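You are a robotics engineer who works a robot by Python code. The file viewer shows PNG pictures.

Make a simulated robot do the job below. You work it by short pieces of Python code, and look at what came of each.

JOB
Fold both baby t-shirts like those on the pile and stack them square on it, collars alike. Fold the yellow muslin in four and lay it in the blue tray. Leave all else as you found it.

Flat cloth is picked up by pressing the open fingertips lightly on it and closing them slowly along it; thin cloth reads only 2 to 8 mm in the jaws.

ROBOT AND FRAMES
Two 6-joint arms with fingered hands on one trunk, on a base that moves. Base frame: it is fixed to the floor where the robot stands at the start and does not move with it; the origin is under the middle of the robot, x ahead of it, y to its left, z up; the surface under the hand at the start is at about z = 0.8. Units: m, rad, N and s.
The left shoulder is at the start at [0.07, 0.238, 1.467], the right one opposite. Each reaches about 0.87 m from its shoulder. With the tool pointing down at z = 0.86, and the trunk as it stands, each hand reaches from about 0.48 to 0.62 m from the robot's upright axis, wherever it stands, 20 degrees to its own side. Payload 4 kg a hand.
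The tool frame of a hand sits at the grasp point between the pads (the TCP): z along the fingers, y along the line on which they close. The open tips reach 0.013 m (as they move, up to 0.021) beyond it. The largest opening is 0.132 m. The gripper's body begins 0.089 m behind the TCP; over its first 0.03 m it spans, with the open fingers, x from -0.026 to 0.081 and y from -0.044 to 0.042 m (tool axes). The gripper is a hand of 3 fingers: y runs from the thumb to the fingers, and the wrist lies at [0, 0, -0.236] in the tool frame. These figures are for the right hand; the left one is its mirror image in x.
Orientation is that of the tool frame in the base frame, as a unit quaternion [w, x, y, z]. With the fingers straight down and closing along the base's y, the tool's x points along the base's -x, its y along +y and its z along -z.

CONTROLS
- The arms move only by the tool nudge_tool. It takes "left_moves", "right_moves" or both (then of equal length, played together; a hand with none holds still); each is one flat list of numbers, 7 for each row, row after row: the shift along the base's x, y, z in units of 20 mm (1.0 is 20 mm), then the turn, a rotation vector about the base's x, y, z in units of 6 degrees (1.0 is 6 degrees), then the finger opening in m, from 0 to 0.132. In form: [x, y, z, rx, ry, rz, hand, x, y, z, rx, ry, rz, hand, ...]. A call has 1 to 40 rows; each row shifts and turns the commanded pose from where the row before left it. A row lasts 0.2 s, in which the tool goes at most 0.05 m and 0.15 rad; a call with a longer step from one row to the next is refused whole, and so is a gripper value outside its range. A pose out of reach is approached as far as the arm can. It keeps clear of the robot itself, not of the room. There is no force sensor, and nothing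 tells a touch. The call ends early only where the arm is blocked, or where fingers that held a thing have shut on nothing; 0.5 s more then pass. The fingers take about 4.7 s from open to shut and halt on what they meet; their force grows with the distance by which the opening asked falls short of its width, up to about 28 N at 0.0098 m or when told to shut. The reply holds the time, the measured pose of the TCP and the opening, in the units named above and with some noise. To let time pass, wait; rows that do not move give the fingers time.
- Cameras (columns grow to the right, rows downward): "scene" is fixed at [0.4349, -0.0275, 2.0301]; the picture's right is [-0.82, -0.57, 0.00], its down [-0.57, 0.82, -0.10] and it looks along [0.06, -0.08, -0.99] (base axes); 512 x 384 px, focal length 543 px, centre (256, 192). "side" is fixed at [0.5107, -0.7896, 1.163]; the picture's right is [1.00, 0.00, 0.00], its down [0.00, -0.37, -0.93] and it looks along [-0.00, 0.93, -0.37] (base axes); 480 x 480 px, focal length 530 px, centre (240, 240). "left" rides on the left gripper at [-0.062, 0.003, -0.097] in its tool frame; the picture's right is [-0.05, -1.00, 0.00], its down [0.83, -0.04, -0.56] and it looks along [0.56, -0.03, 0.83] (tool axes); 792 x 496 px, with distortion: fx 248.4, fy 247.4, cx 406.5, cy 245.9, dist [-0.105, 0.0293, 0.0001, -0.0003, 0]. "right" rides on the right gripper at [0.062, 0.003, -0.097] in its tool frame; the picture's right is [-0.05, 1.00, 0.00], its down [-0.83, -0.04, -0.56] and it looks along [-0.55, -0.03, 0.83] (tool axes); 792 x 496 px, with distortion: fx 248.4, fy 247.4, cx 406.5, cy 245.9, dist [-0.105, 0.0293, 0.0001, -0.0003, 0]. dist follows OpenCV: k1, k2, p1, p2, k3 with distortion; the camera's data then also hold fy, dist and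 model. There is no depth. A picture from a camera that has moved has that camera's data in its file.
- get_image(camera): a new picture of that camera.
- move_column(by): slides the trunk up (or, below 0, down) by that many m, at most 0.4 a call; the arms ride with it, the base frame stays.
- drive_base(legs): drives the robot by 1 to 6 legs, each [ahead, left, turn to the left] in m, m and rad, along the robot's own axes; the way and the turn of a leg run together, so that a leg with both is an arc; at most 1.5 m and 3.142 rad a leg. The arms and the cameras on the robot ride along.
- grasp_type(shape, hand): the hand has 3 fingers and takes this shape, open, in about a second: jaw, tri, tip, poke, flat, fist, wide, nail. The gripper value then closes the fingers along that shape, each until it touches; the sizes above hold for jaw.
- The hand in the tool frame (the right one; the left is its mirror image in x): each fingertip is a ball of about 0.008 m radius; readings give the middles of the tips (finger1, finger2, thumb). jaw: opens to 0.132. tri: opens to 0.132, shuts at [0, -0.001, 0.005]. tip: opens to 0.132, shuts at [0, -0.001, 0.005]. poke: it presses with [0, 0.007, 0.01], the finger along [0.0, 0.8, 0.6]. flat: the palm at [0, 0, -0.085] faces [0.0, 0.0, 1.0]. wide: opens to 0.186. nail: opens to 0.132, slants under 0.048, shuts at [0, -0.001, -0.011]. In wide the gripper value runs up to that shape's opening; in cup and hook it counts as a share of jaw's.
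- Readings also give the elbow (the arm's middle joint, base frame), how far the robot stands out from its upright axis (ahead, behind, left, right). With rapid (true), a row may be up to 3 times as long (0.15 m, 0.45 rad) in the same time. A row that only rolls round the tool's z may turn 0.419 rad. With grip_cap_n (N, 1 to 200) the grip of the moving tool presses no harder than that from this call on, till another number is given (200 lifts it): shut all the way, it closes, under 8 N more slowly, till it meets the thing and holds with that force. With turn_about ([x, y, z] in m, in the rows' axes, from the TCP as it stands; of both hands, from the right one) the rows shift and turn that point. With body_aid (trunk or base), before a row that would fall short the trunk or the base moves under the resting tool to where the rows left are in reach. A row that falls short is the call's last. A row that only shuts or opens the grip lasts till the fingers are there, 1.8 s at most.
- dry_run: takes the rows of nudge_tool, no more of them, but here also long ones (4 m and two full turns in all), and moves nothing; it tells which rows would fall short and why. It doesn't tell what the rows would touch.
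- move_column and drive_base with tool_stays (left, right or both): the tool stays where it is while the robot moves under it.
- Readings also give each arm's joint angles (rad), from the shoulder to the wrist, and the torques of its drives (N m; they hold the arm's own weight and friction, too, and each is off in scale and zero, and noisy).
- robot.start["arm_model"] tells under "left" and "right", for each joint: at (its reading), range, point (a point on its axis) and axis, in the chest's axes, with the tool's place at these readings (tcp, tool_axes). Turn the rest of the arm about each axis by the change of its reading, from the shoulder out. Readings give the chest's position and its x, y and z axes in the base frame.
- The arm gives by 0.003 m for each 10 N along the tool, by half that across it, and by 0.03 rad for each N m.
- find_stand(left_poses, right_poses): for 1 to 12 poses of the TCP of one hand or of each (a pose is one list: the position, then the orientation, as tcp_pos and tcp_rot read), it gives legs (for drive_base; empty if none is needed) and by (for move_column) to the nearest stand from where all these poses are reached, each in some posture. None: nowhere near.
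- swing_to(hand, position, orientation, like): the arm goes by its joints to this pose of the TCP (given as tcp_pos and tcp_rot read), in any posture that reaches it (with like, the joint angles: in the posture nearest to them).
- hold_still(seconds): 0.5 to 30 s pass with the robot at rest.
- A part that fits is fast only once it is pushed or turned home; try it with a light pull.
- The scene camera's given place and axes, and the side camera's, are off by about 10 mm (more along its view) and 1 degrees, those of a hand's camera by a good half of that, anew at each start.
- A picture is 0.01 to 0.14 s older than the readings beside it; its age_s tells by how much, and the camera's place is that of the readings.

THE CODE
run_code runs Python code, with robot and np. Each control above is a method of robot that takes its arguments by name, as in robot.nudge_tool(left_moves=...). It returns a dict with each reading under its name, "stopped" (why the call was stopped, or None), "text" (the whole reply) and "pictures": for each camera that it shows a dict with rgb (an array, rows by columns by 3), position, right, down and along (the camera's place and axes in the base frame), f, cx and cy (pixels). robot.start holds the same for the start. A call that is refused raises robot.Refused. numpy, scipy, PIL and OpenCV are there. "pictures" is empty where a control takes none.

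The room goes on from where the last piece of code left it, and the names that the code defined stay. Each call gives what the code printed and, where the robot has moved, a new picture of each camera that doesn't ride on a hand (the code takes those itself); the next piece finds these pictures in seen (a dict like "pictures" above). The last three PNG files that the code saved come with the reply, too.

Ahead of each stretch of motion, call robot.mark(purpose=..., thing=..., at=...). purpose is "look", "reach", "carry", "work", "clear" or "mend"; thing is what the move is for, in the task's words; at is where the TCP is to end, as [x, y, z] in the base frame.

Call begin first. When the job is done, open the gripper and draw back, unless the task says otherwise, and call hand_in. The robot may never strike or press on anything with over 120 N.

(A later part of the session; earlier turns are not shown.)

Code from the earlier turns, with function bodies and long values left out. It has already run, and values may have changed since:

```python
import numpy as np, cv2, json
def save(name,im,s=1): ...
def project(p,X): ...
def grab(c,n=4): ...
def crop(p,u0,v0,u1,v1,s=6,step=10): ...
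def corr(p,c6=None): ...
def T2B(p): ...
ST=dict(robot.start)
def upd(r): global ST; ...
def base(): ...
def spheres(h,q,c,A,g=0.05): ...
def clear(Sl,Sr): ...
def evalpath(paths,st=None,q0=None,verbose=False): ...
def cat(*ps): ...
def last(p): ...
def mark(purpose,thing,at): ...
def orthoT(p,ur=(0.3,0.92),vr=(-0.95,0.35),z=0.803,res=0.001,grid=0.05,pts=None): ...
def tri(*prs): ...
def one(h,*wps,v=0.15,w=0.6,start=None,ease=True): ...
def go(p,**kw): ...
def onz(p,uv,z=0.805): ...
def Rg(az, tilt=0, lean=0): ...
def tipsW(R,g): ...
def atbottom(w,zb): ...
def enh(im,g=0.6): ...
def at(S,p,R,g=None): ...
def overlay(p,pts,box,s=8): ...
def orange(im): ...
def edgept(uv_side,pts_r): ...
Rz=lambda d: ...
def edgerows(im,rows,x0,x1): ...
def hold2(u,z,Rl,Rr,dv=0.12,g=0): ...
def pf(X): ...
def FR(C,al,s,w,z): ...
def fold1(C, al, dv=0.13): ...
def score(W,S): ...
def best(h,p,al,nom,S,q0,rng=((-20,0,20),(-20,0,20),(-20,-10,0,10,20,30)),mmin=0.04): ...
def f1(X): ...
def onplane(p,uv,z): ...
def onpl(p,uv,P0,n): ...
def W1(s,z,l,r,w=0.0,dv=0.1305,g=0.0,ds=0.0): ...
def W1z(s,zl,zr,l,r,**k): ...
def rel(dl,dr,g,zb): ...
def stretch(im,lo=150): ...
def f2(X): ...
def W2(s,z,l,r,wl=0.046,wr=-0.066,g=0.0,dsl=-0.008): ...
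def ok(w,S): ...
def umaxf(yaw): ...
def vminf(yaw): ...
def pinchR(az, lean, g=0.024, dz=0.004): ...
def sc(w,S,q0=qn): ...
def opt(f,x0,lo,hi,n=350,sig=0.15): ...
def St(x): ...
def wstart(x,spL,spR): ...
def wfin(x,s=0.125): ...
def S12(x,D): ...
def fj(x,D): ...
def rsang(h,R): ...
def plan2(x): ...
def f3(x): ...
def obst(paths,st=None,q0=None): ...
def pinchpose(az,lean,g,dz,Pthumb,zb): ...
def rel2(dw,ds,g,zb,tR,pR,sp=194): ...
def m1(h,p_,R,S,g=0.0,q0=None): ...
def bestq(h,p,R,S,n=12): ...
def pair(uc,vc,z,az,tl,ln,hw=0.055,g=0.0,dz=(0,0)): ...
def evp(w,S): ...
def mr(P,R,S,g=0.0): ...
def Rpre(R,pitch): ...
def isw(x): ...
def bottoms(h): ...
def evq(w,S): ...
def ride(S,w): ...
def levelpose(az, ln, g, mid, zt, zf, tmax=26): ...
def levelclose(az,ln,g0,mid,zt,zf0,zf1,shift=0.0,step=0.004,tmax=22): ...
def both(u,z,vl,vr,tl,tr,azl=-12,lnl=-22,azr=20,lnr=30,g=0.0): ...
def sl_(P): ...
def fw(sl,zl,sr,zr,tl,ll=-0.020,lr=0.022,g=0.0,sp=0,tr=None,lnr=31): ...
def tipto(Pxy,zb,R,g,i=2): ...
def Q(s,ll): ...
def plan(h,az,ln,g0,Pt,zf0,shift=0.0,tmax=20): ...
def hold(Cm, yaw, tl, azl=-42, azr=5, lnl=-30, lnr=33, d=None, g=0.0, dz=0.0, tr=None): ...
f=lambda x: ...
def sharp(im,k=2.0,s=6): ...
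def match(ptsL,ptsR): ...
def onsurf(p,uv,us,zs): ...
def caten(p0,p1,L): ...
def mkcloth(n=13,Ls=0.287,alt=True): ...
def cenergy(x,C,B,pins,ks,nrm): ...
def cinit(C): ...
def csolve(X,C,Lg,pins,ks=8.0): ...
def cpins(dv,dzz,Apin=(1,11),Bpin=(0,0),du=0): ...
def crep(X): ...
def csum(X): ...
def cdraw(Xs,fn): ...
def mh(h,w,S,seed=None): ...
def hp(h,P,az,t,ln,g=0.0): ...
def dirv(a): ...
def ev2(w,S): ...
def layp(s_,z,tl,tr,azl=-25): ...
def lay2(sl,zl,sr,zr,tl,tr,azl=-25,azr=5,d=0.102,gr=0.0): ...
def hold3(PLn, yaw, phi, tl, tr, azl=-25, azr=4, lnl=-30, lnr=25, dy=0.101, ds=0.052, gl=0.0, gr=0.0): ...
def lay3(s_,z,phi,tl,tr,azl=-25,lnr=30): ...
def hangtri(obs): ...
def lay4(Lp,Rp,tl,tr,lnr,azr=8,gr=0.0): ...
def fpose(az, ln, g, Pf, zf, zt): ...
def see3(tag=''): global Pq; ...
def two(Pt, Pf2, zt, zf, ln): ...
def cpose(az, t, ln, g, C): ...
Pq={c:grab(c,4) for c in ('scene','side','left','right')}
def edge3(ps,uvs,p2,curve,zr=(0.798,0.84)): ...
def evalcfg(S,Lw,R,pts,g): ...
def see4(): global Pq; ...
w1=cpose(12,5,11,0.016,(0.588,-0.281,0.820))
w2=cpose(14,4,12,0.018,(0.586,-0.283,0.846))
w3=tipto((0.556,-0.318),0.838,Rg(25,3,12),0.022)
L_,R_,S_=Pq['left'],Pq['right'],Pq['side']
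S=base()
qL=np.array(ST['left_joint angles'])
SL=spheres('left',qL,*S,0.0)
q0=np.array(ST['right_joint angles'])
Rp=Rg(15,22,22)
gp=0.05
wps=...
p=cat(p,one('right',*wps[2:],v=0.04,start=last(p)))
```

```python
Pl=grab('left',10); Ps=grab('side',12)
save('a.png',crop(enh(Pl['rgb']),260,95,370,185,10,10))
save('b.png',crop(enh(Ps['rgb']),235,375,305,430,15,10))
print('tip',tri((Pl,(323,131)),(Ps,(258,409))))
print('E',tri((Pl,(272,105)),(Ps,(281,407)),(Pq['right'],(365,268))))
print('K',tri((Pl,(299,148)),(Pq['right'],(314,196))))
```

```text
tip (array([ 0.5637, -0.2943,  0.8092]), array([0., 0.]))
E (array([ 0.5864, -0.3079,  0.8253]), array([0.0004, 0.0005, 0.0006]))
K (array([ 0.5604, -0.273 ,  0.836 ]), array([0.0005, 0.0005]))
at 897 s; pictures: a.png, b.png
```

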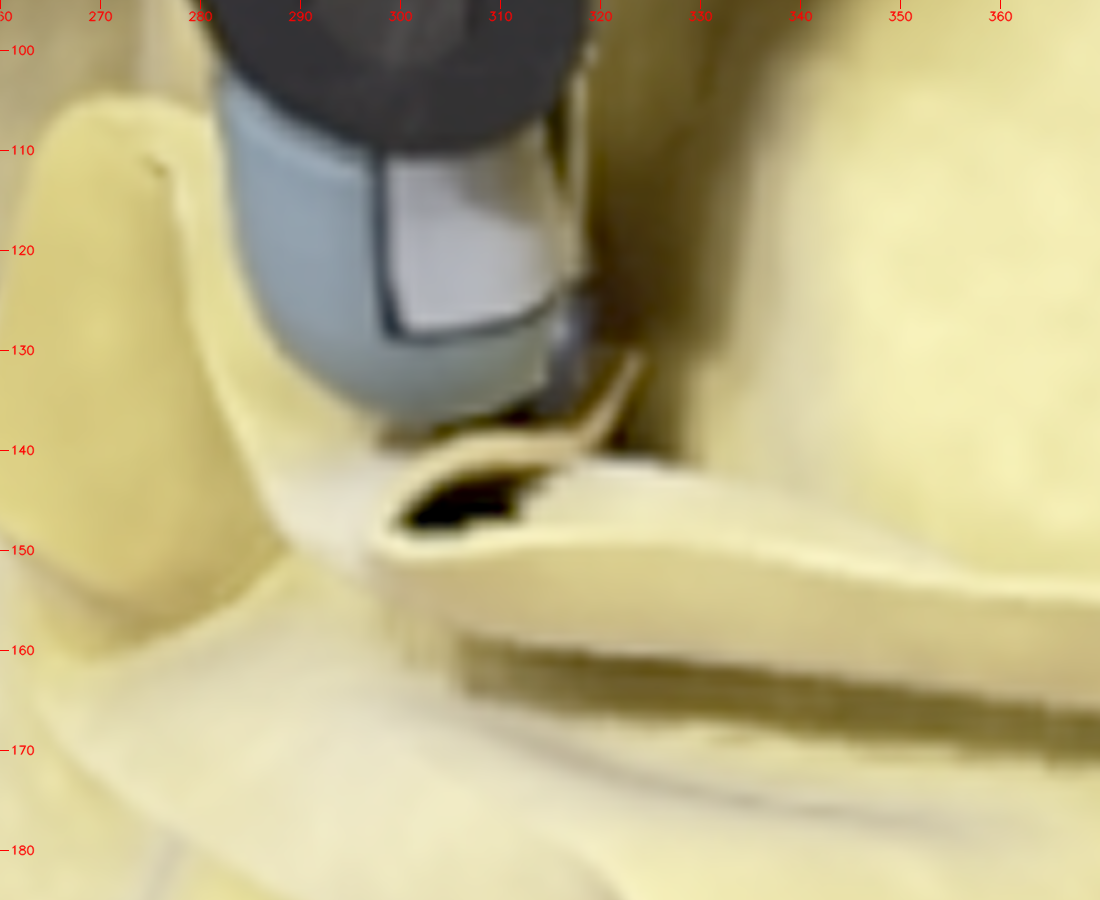

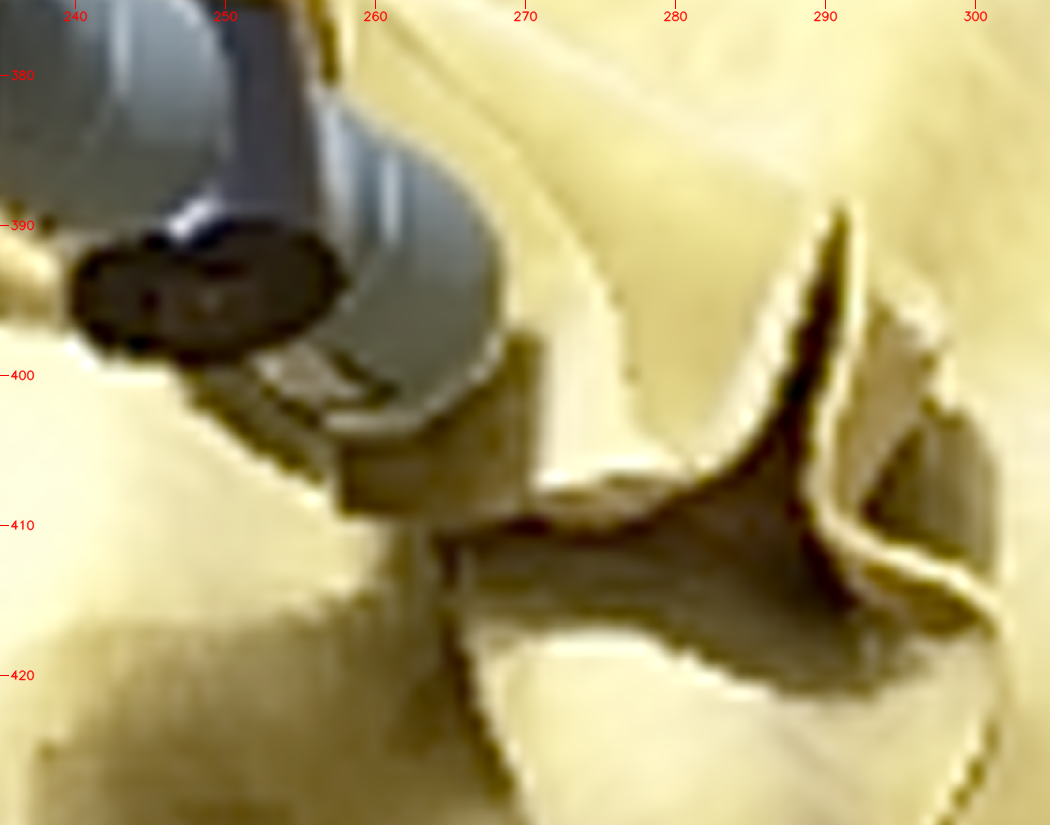

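```python
w1=tipto((0.570,-0.288),0.8045,Rp,gp)
Rq_=Rg(18,19,22)
w2=tipto((0.541,-0.313),0.8048,Rg(16,21,22),gp); w3=tipto((0.512,-0.338),0.8048,Rq_,gp)
p=cat(one('right',w1,v=0.03),{'right':[w1]}); p=cat(p,one('right',w2,w3,v=0.04,start=last(p)))
print(evalpath(p)[0])
mark('mend','yellow muslin',w3[0])
go(p); upd(robot.hold_still(seconds=0.5))
see4()
save('c.png',orthoT(Pq['scene'],(0.46,0.84),(-0.45,-0.12),0.805,0.0005))
```

```text
{'err': np.float64(0.0002), 'marL': np.float64(1.0), 'marR': np.float64(0.07), 'dq': np.float64(0.04), 'arms': np.float64(0.043), 'wall': np.float64(0.224), 'table': np.float64(0.064)}
rows 16 {'err': np.float64(0.0002), 'marL': np.float64(1.0), 'marR': np.float64(0.07), 'dq': np.float64(0.04), 'arms': np.float64(0.043), 'wall': np.float64(0.224), 'table': np.float64(0.064)}
[[ 0.5713 -0.3149  0.8301]
 [ 0.5787 -0.3352  0.821 ]
 [ 0.5121 -0.3373  0.8057]] 0.0493
at 901 s; pictures: scene, side, a.png, b.png, c.png
```

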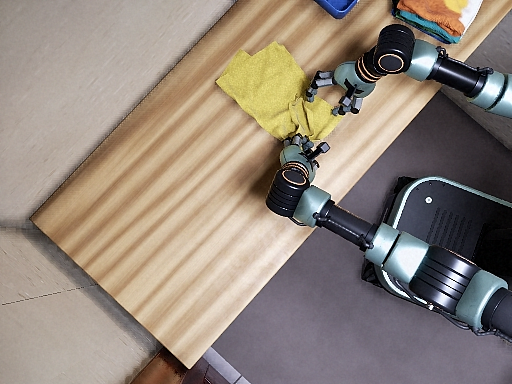

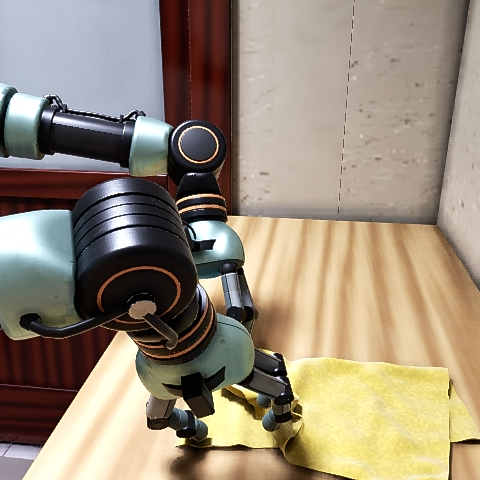

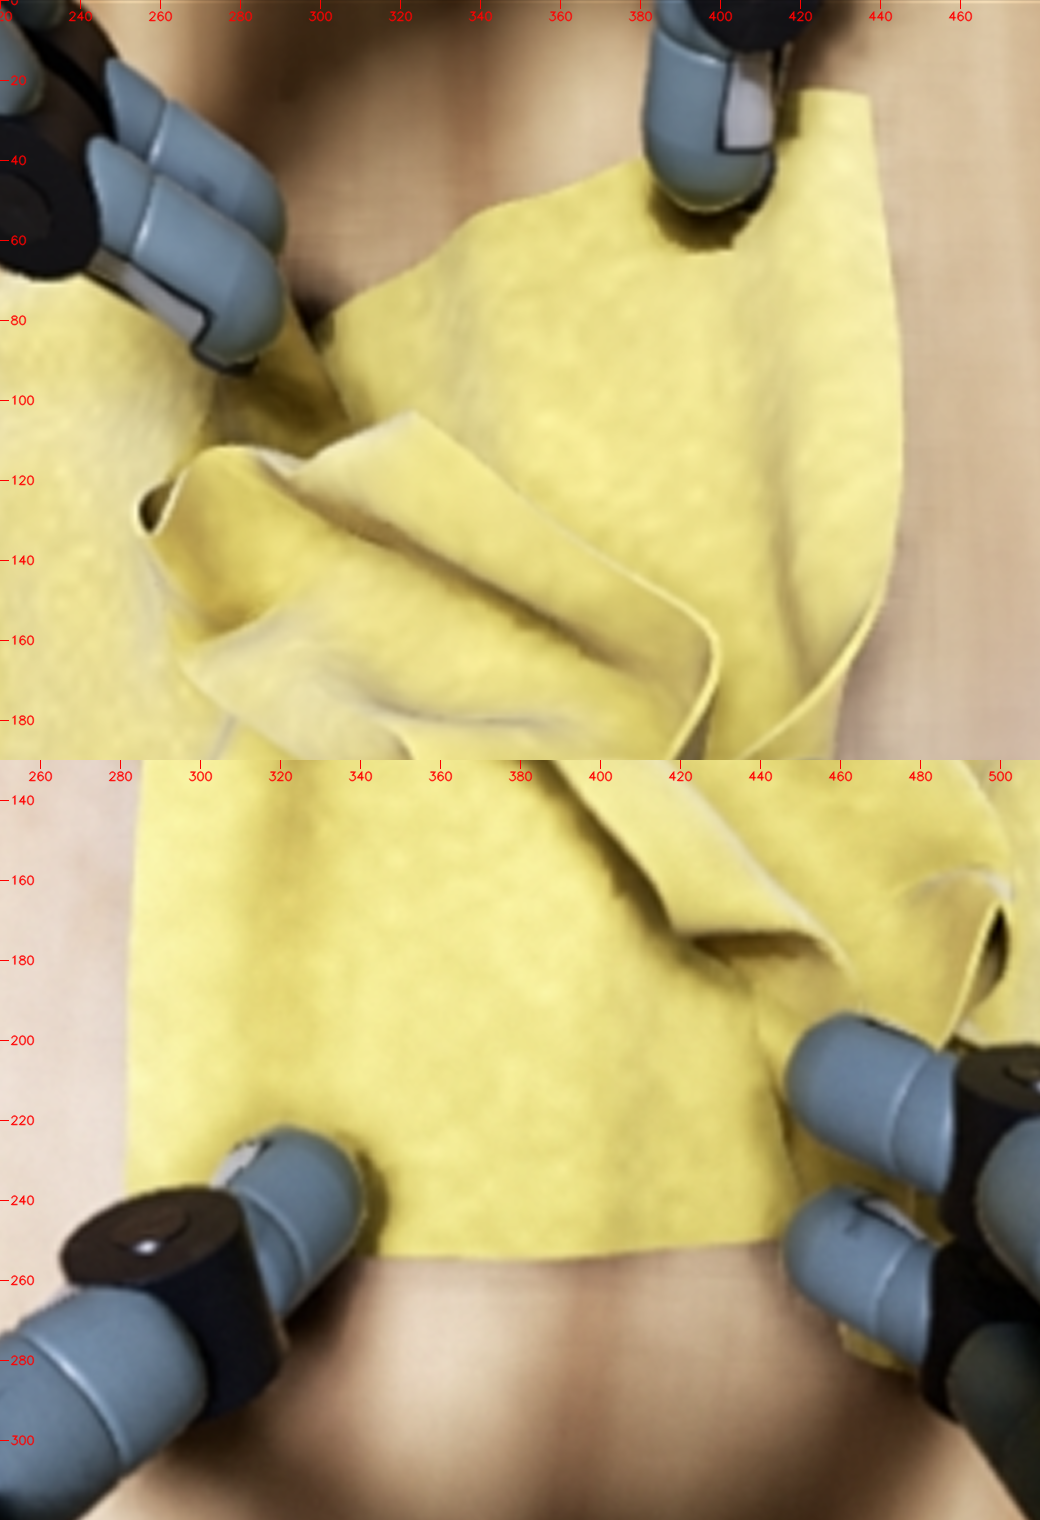

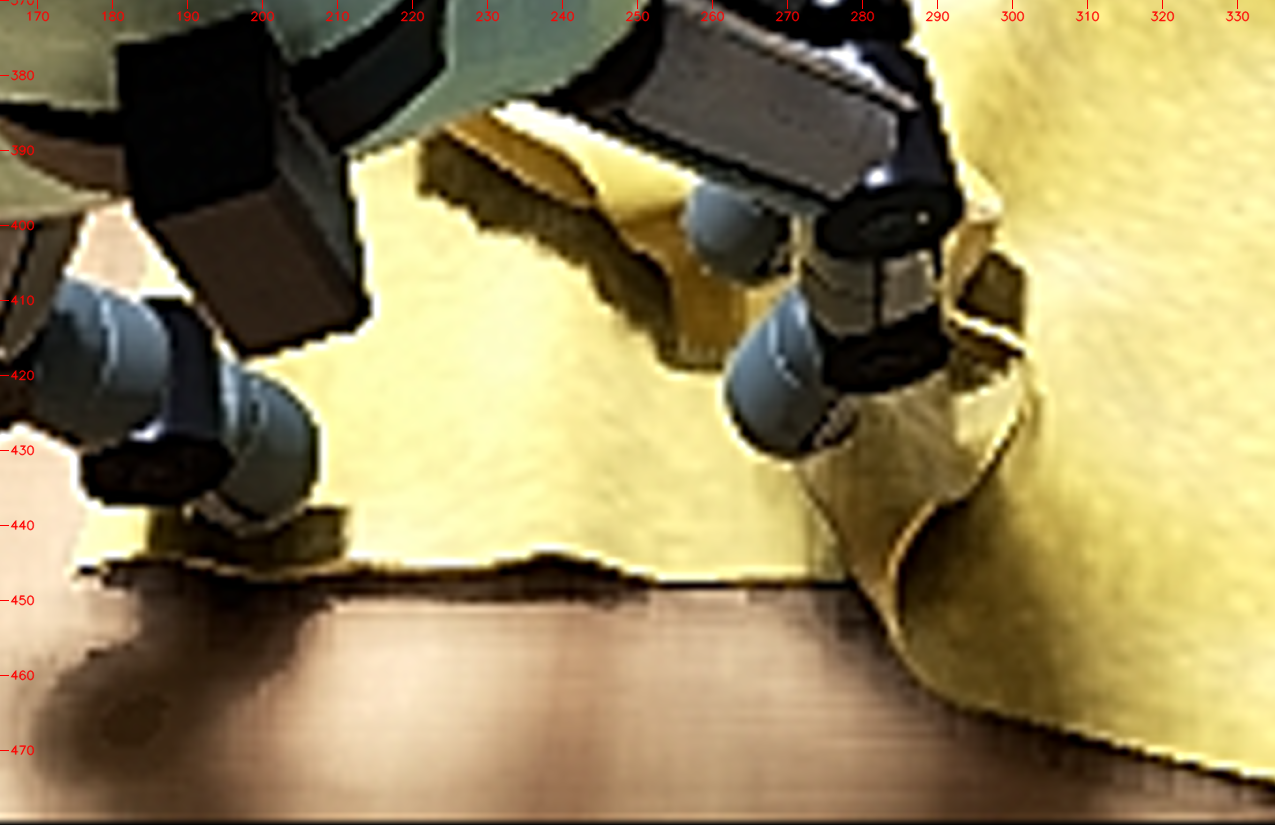

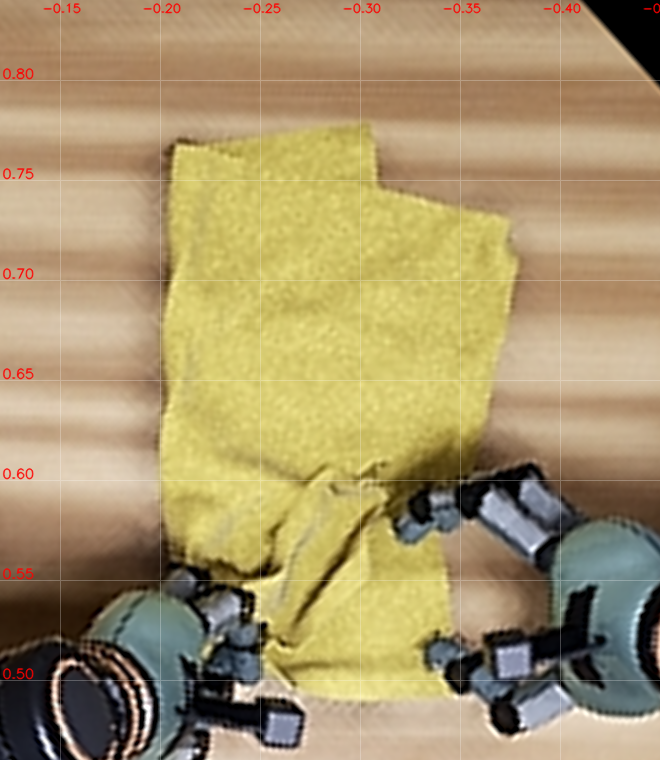

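```python
Pl=grab('left',8); Ps=grab('side',12); Pr=grab('right',8)
save('a.png',crop(enh(Pr['rgb']),370,110,520,230,8,10))
save('b.png',crop(enh(Ps['rgb']),215,370,305,440,13,10))
print('K',tri((Pl,(323,103)),(Pr,(420,173)),(Ps,(247,398))))
print('tip',tri((Pr,(438,187)),(Ps,(254,418))),onz(Ps,(254,418),0.806),project(corr(Pr),T2B(onz(Ps,(254,418),0.806))))
print('E',tri((Pl,(296,117)),(Pr,(455,177))),tri((Pl,(275,112)),(Pr,(470,200))))
```

```text
K (array([ 0.5526, -0.3001,  0.8259]), array([0.0005, 0.0002, 0.0006]))
tip (array([ 0.5646, -0.3047,  0.8098]), array([0.0044, 0.0044])) [ 0.5608 -0.3041  0.806 ] [421.44195573 187.86822457]
E (array([ 0.5716, -0.2983,  0.8235]), array([0.0001, 0.0001])) (array([ 0.5859, -0.307 ,  0.8208]), array([0.0023, 0.0023]))
at 901 s; pictures: a.png, b.png
```

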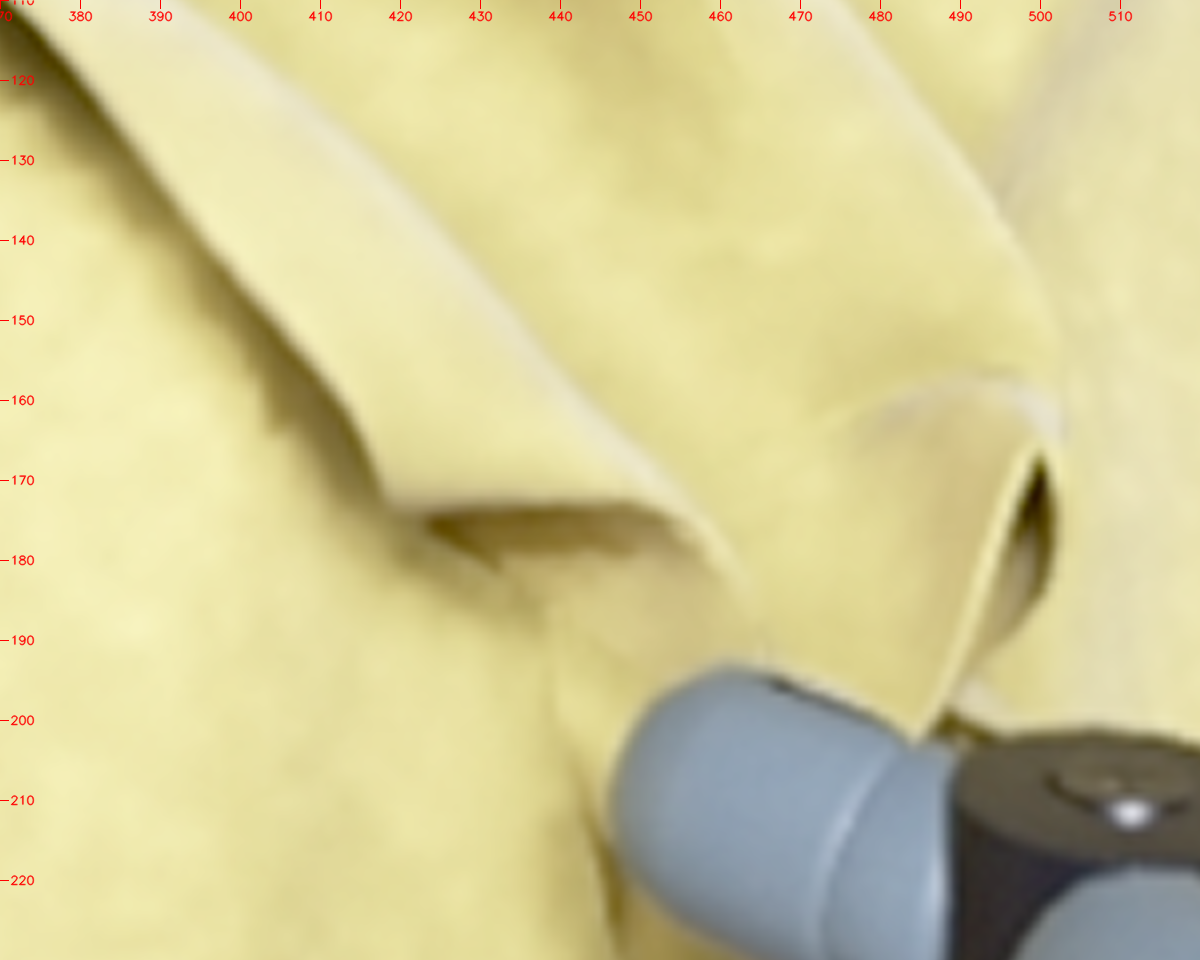

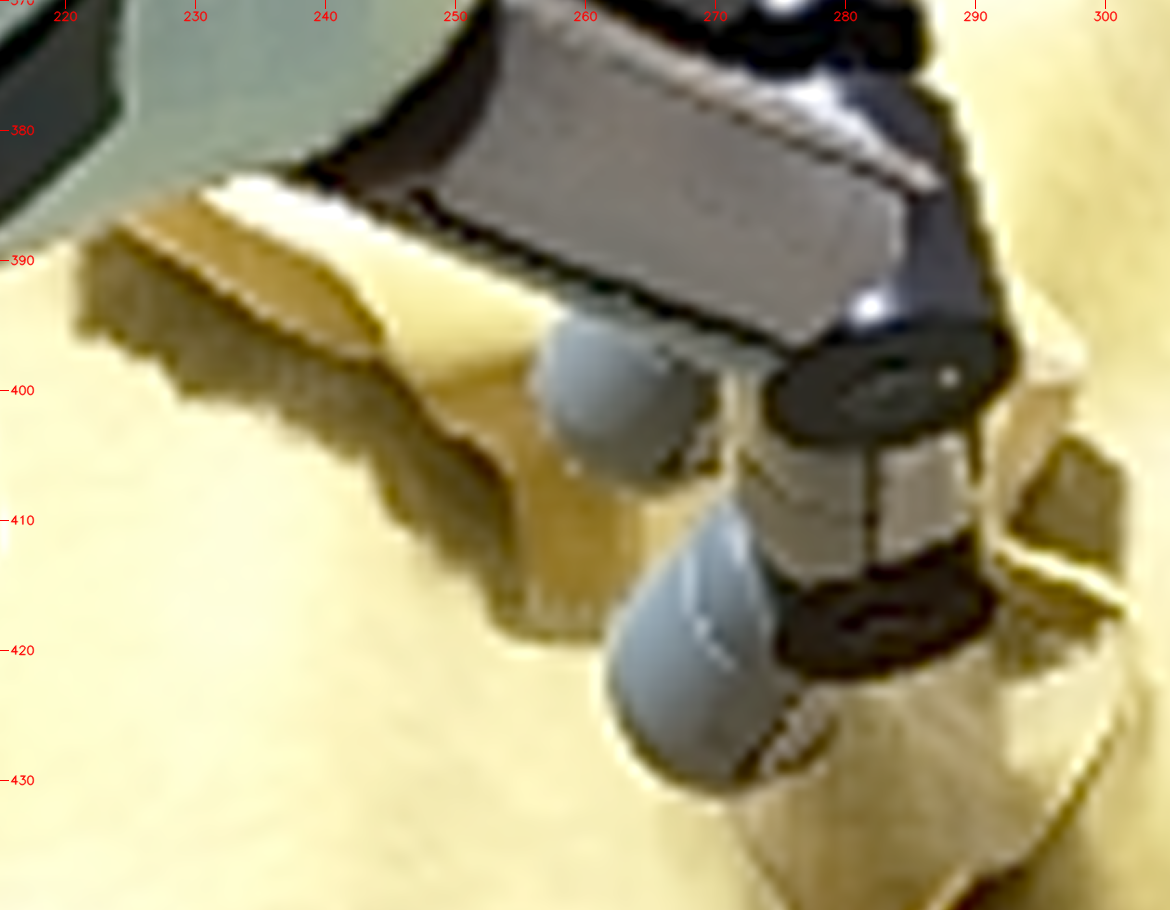

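```python
Rp=Rg(20,15,17); gp=0.07
print(np.round(tipsW(Rp,gp)-tipsW(Rp,gp)[2],4))
up=tipto((0.516,-0.336),0.822,Rg(19,18,21),0.053)
wps=[up,tipto((0.556,-0.315),0.834,Rp,gp),tipto((0.565,-0.3055),0.8290,Rp,gp)]
arc=[tipto((0.566,-0.303),0.8232,Rp,gp),tipto((0.568,-0.293),0.8195,Rp,gp),tipto((0.570,-0.286),0.8125,Rp,gp),tipto((0.571,-0.283),0.8045,Rp,gp)]
p=one('right',*wps,v=0.07,w=0.45); p=cat(p,one('right',*arc,v=0.025,start=last(p)))
print(evalpath(p)[0])
mark('mend','yellow muslin',arc[-1][0])
go(p); upd(robot.hold_still(seconds=0.5))
Pl=grab('left',8); Ps=grab('side',12); Pr=grab('right',8)
save('a.png',np.vstack([crop(Pl,240,80,410,200,6,10),crop(Pr,240,170,410,290,6,10)]))
save('b.png',crop(sharp(Ps['rgb'],0.6,1.0),205,360,315,445,11,10)); print(bottoms('right'))
```

```text
[[0.0774 0.0337 0.0241]
 [0.0853 0.0121 0.0171]
 [0.     0.     0.    ]]
{'err': np.float64(0.0002), 'marL': np.float64(1.0), 'marR': np.float64(0.07), 'dq': np.float64(0.1), 'arms': np.float64(0.05), 'wall': np.float64(0.207), 'table': np.float64(0.064)}
rows 17 {'err': np.float64(0.0002), 'marL': np.float64(1.0), 'marR': np.float64(0.07), 'dq': np.float64(0.1), 'arms': np.float64(0.05), 'wall': np.float64(0.207), 'table': np.float64(0.064)}
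[[ 0.6492 -0.2488  0.8295]
 [ 0.6558 -0.2704  0.8224]
 [ 0.5716 -0.282   0.8062]]
at 905 s; pictures: scene, side, a.png, b.png
```

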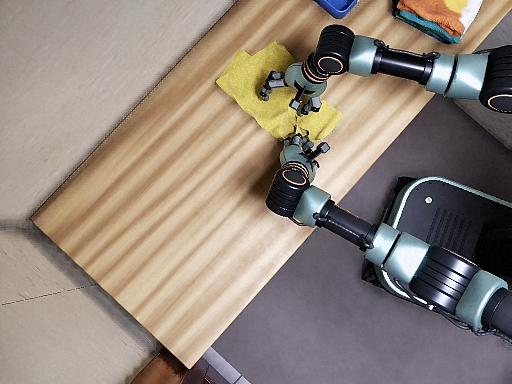

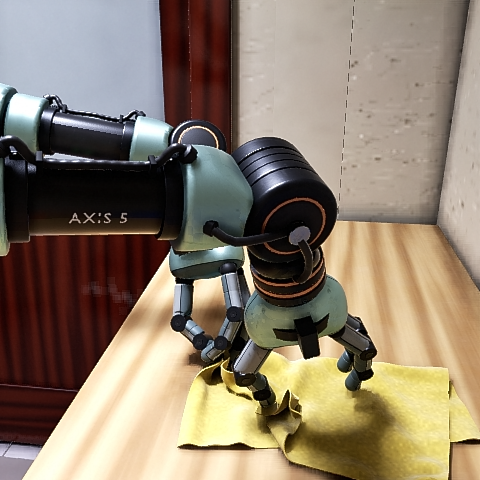

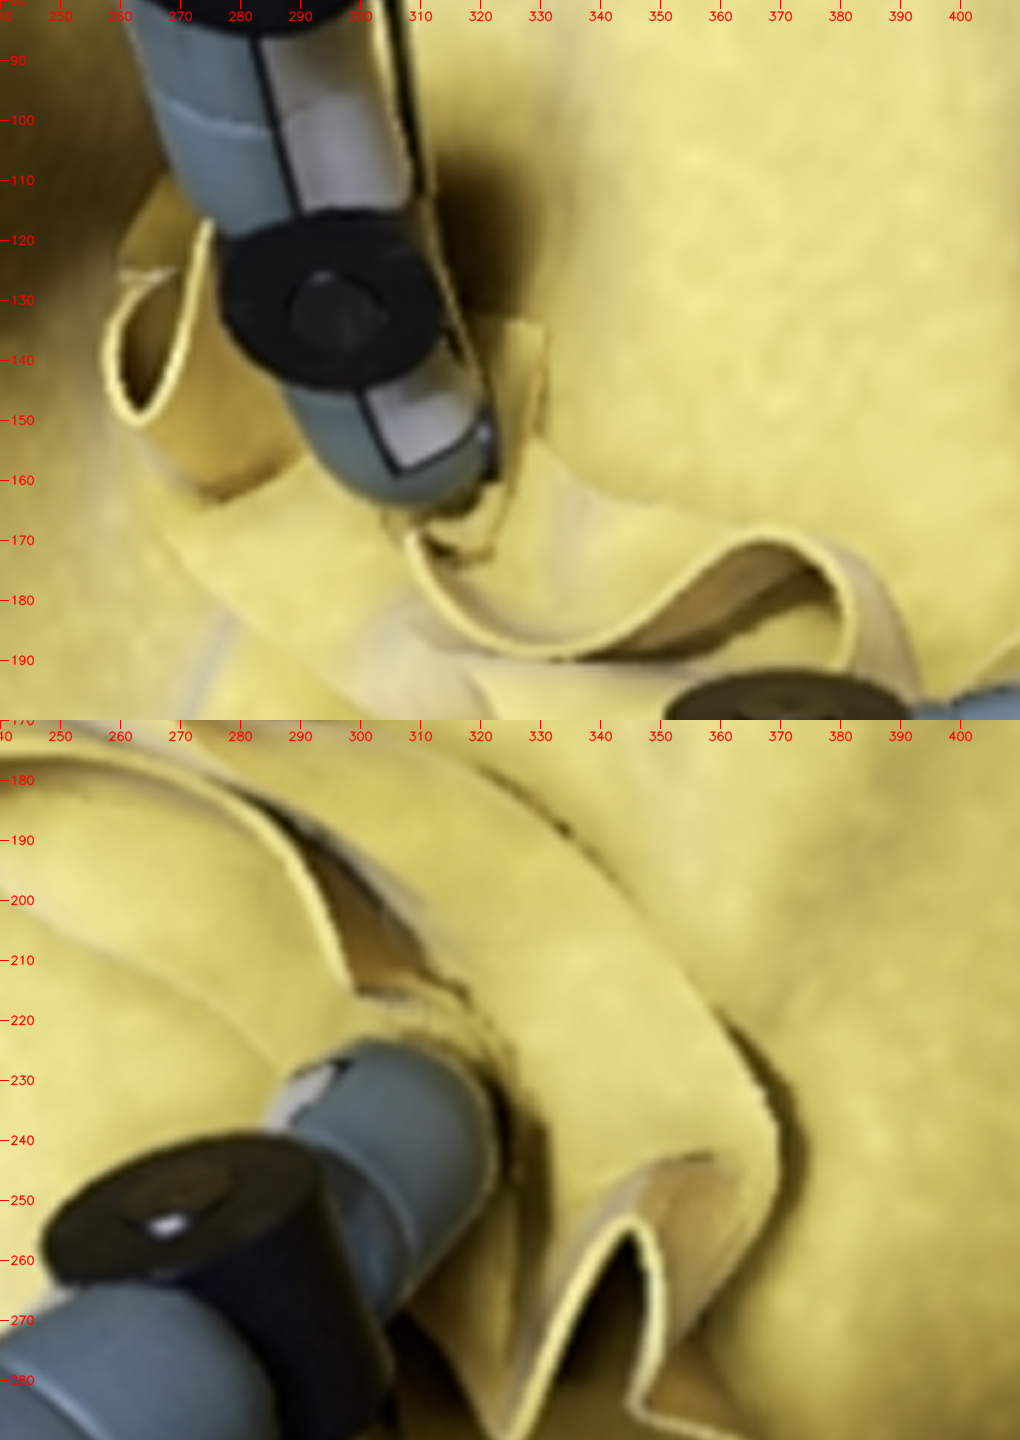

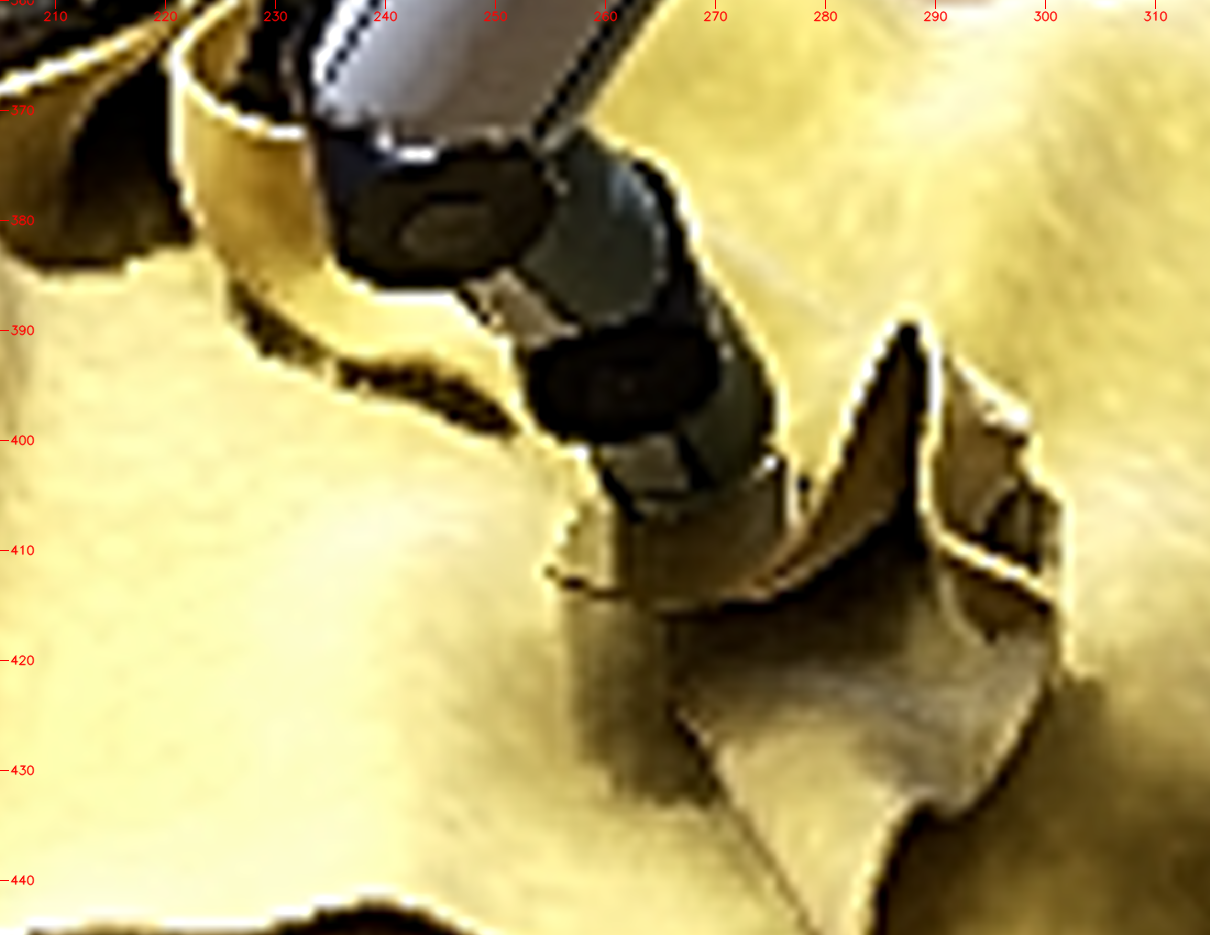

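```python
wps=[tipto((0.562,-0.293),0.8035,Rp,gp),tipto((0.538,-0.316),0.8033,Rg(20,14,18),gp),tipto((0.515,-0.334),0.8033,Rg(20,13,19),gp)]
p=one('right',*wps,v=0.03); print(evalpath(p)[0])
mark('mend','yellow muslin',wps[-1][0])
go(p); upd(robot.hold_still(seconds=0.5))
see4()
save('c.png',orthoT(Pq['scene'],(0.46,0.84),(-0.45,-0.12),0.805,0.0005))
```

```text
{'err': np.float64(0.0002), 'marL': np.float64(1.0), 'marR': np.float64(0.11), 'dq': np.float64(0.06), 'arms': np.float64(0.046), 'wall': np.float64(0.209), 'table': np.float64(0.063)}
rows 14 {'err': np.float64(0.0002), 'marL': np.float64(1.0), 'marR': np.float64(0.11), 'dq': np.float64(0.06), 'arms': np.float64(0.046), 'wall': np.float64(0.209), 'table': np.float64(0.063)}
[[ 0.5935 -0.3     0.8258]
 [ 0.6001 -0.3214  0.8179]
 [ 0.5146 -0.3333  0.8029]] 0.0708
at 909 s; pictures: scene, side, a.png, b.png, c.png
```

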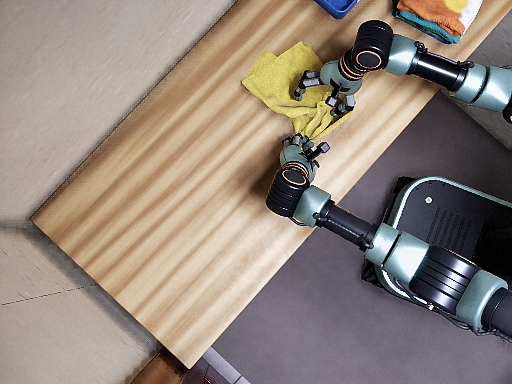

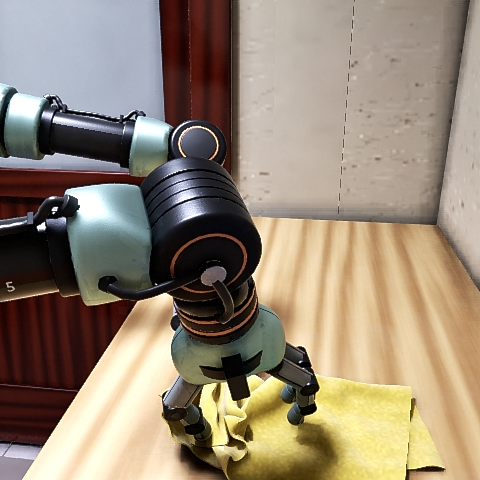

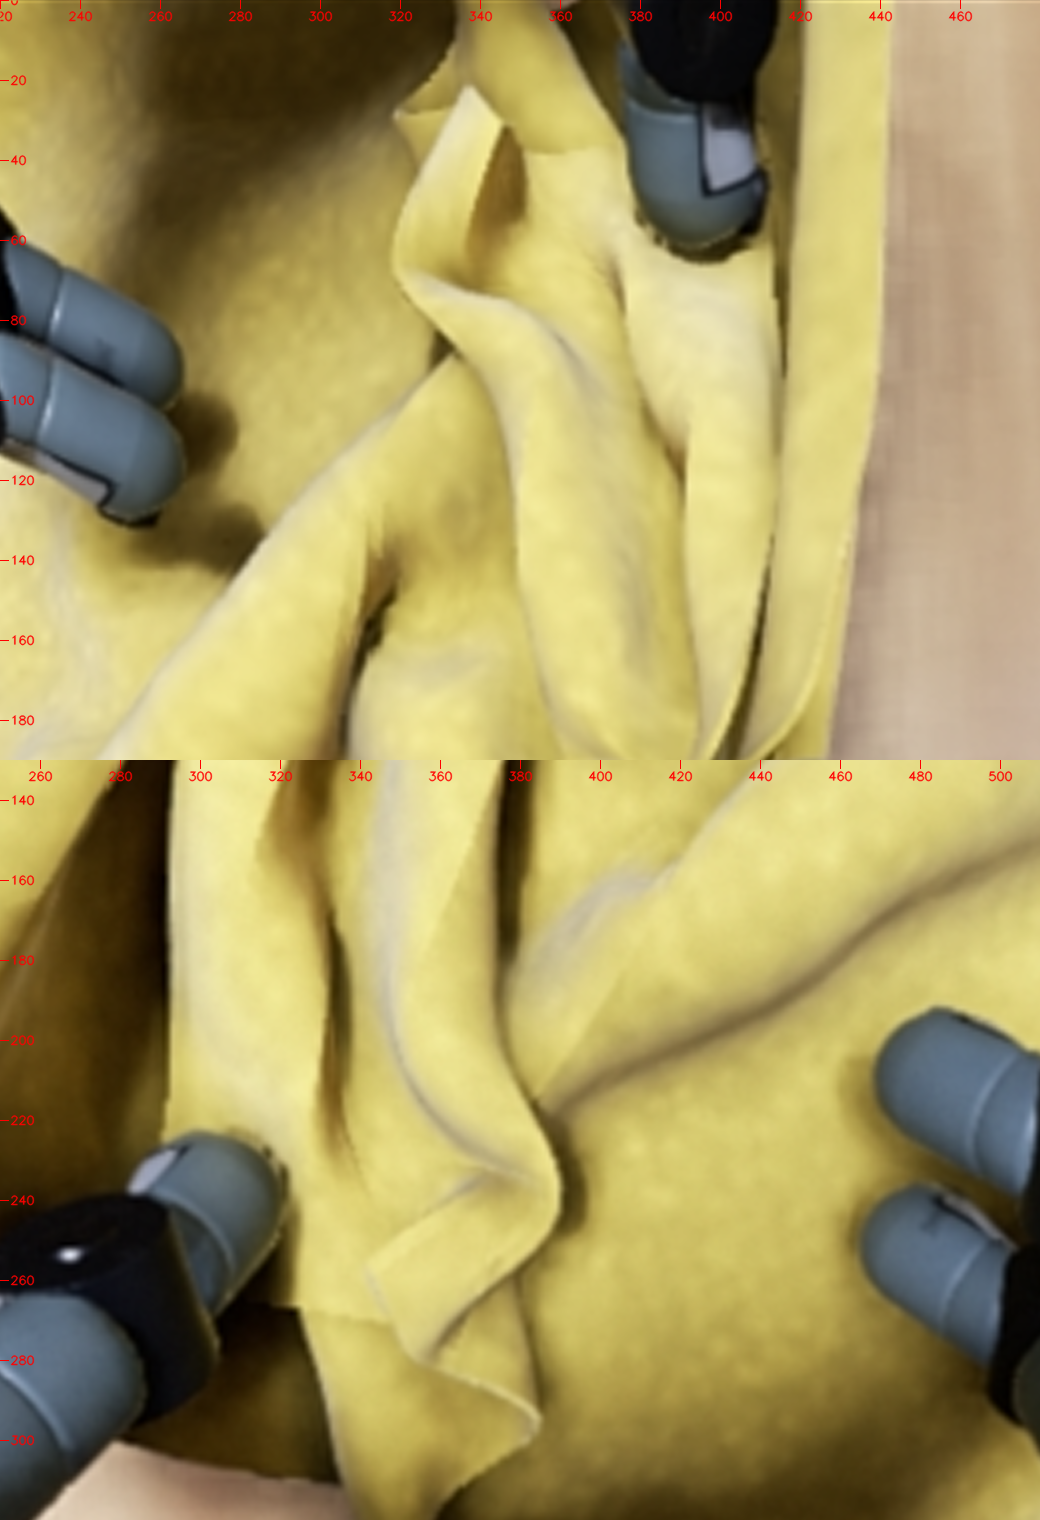

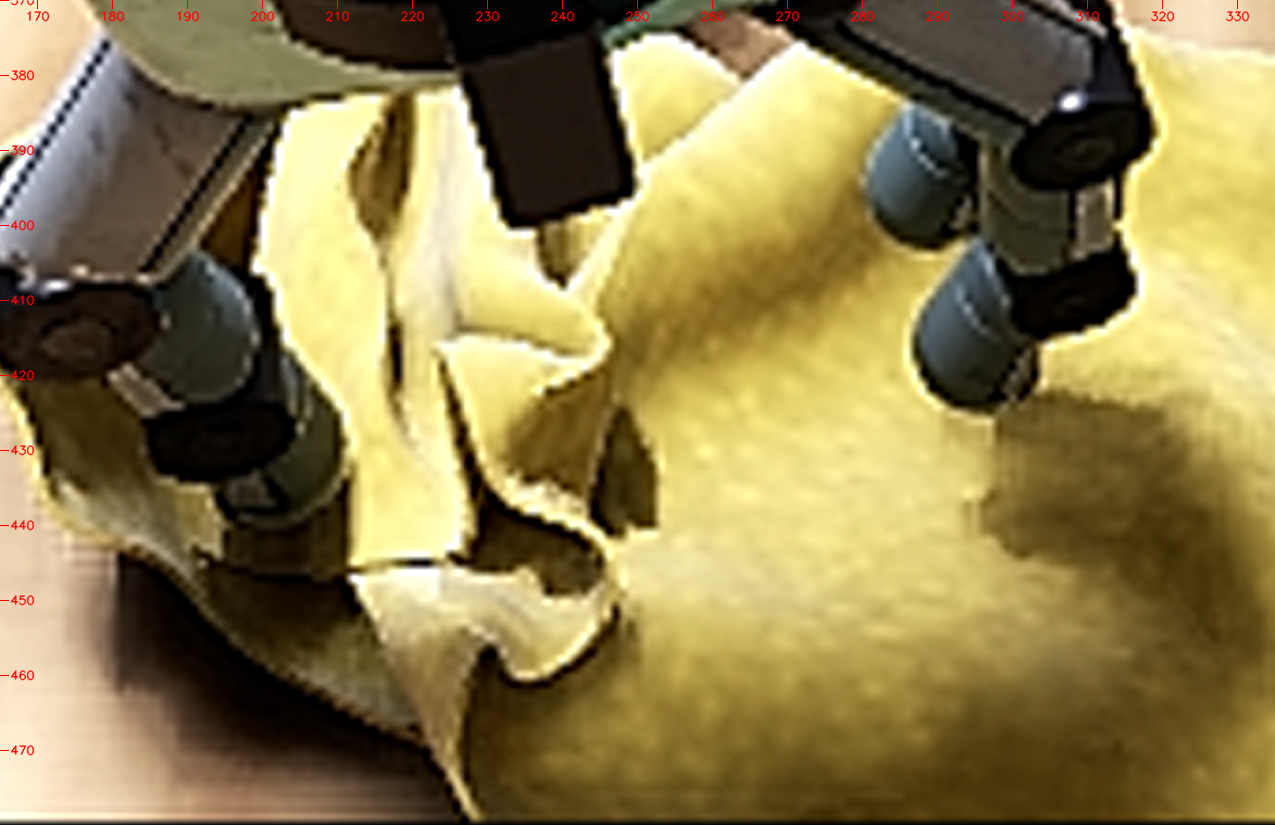

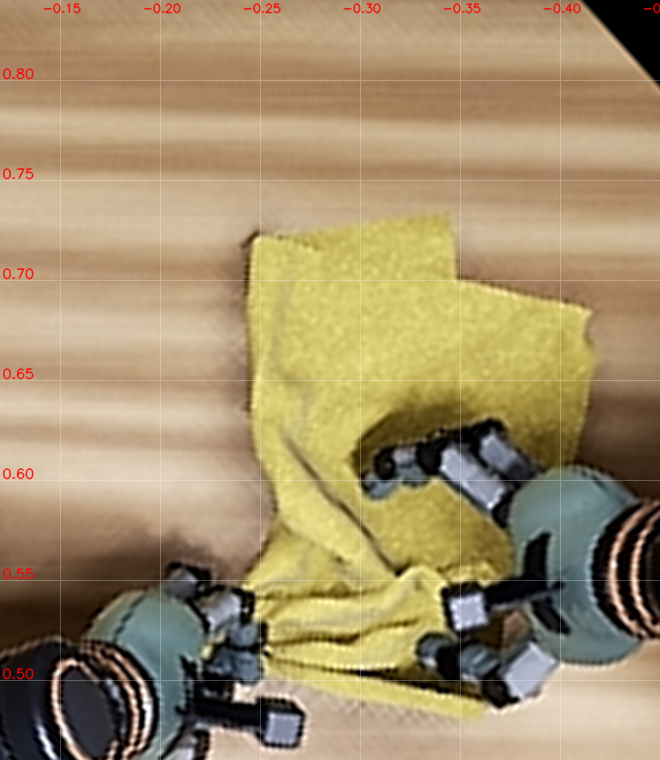

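```python
Pl=grab('left',8); Ps=grab('side',12); Pr=grab('right',8)
save('a.png',crop(Pr,100,0,560,400,2.8,20))
save('b.png',crop(sharp(Ps['rgb'],0.6,1.0),140,360,270,480,9,10))
save('c.png',crop(Pl,240,0,500,300,4.2,20))
```

```text
at 909 s; pictures: a.png, b.png, c.png
```

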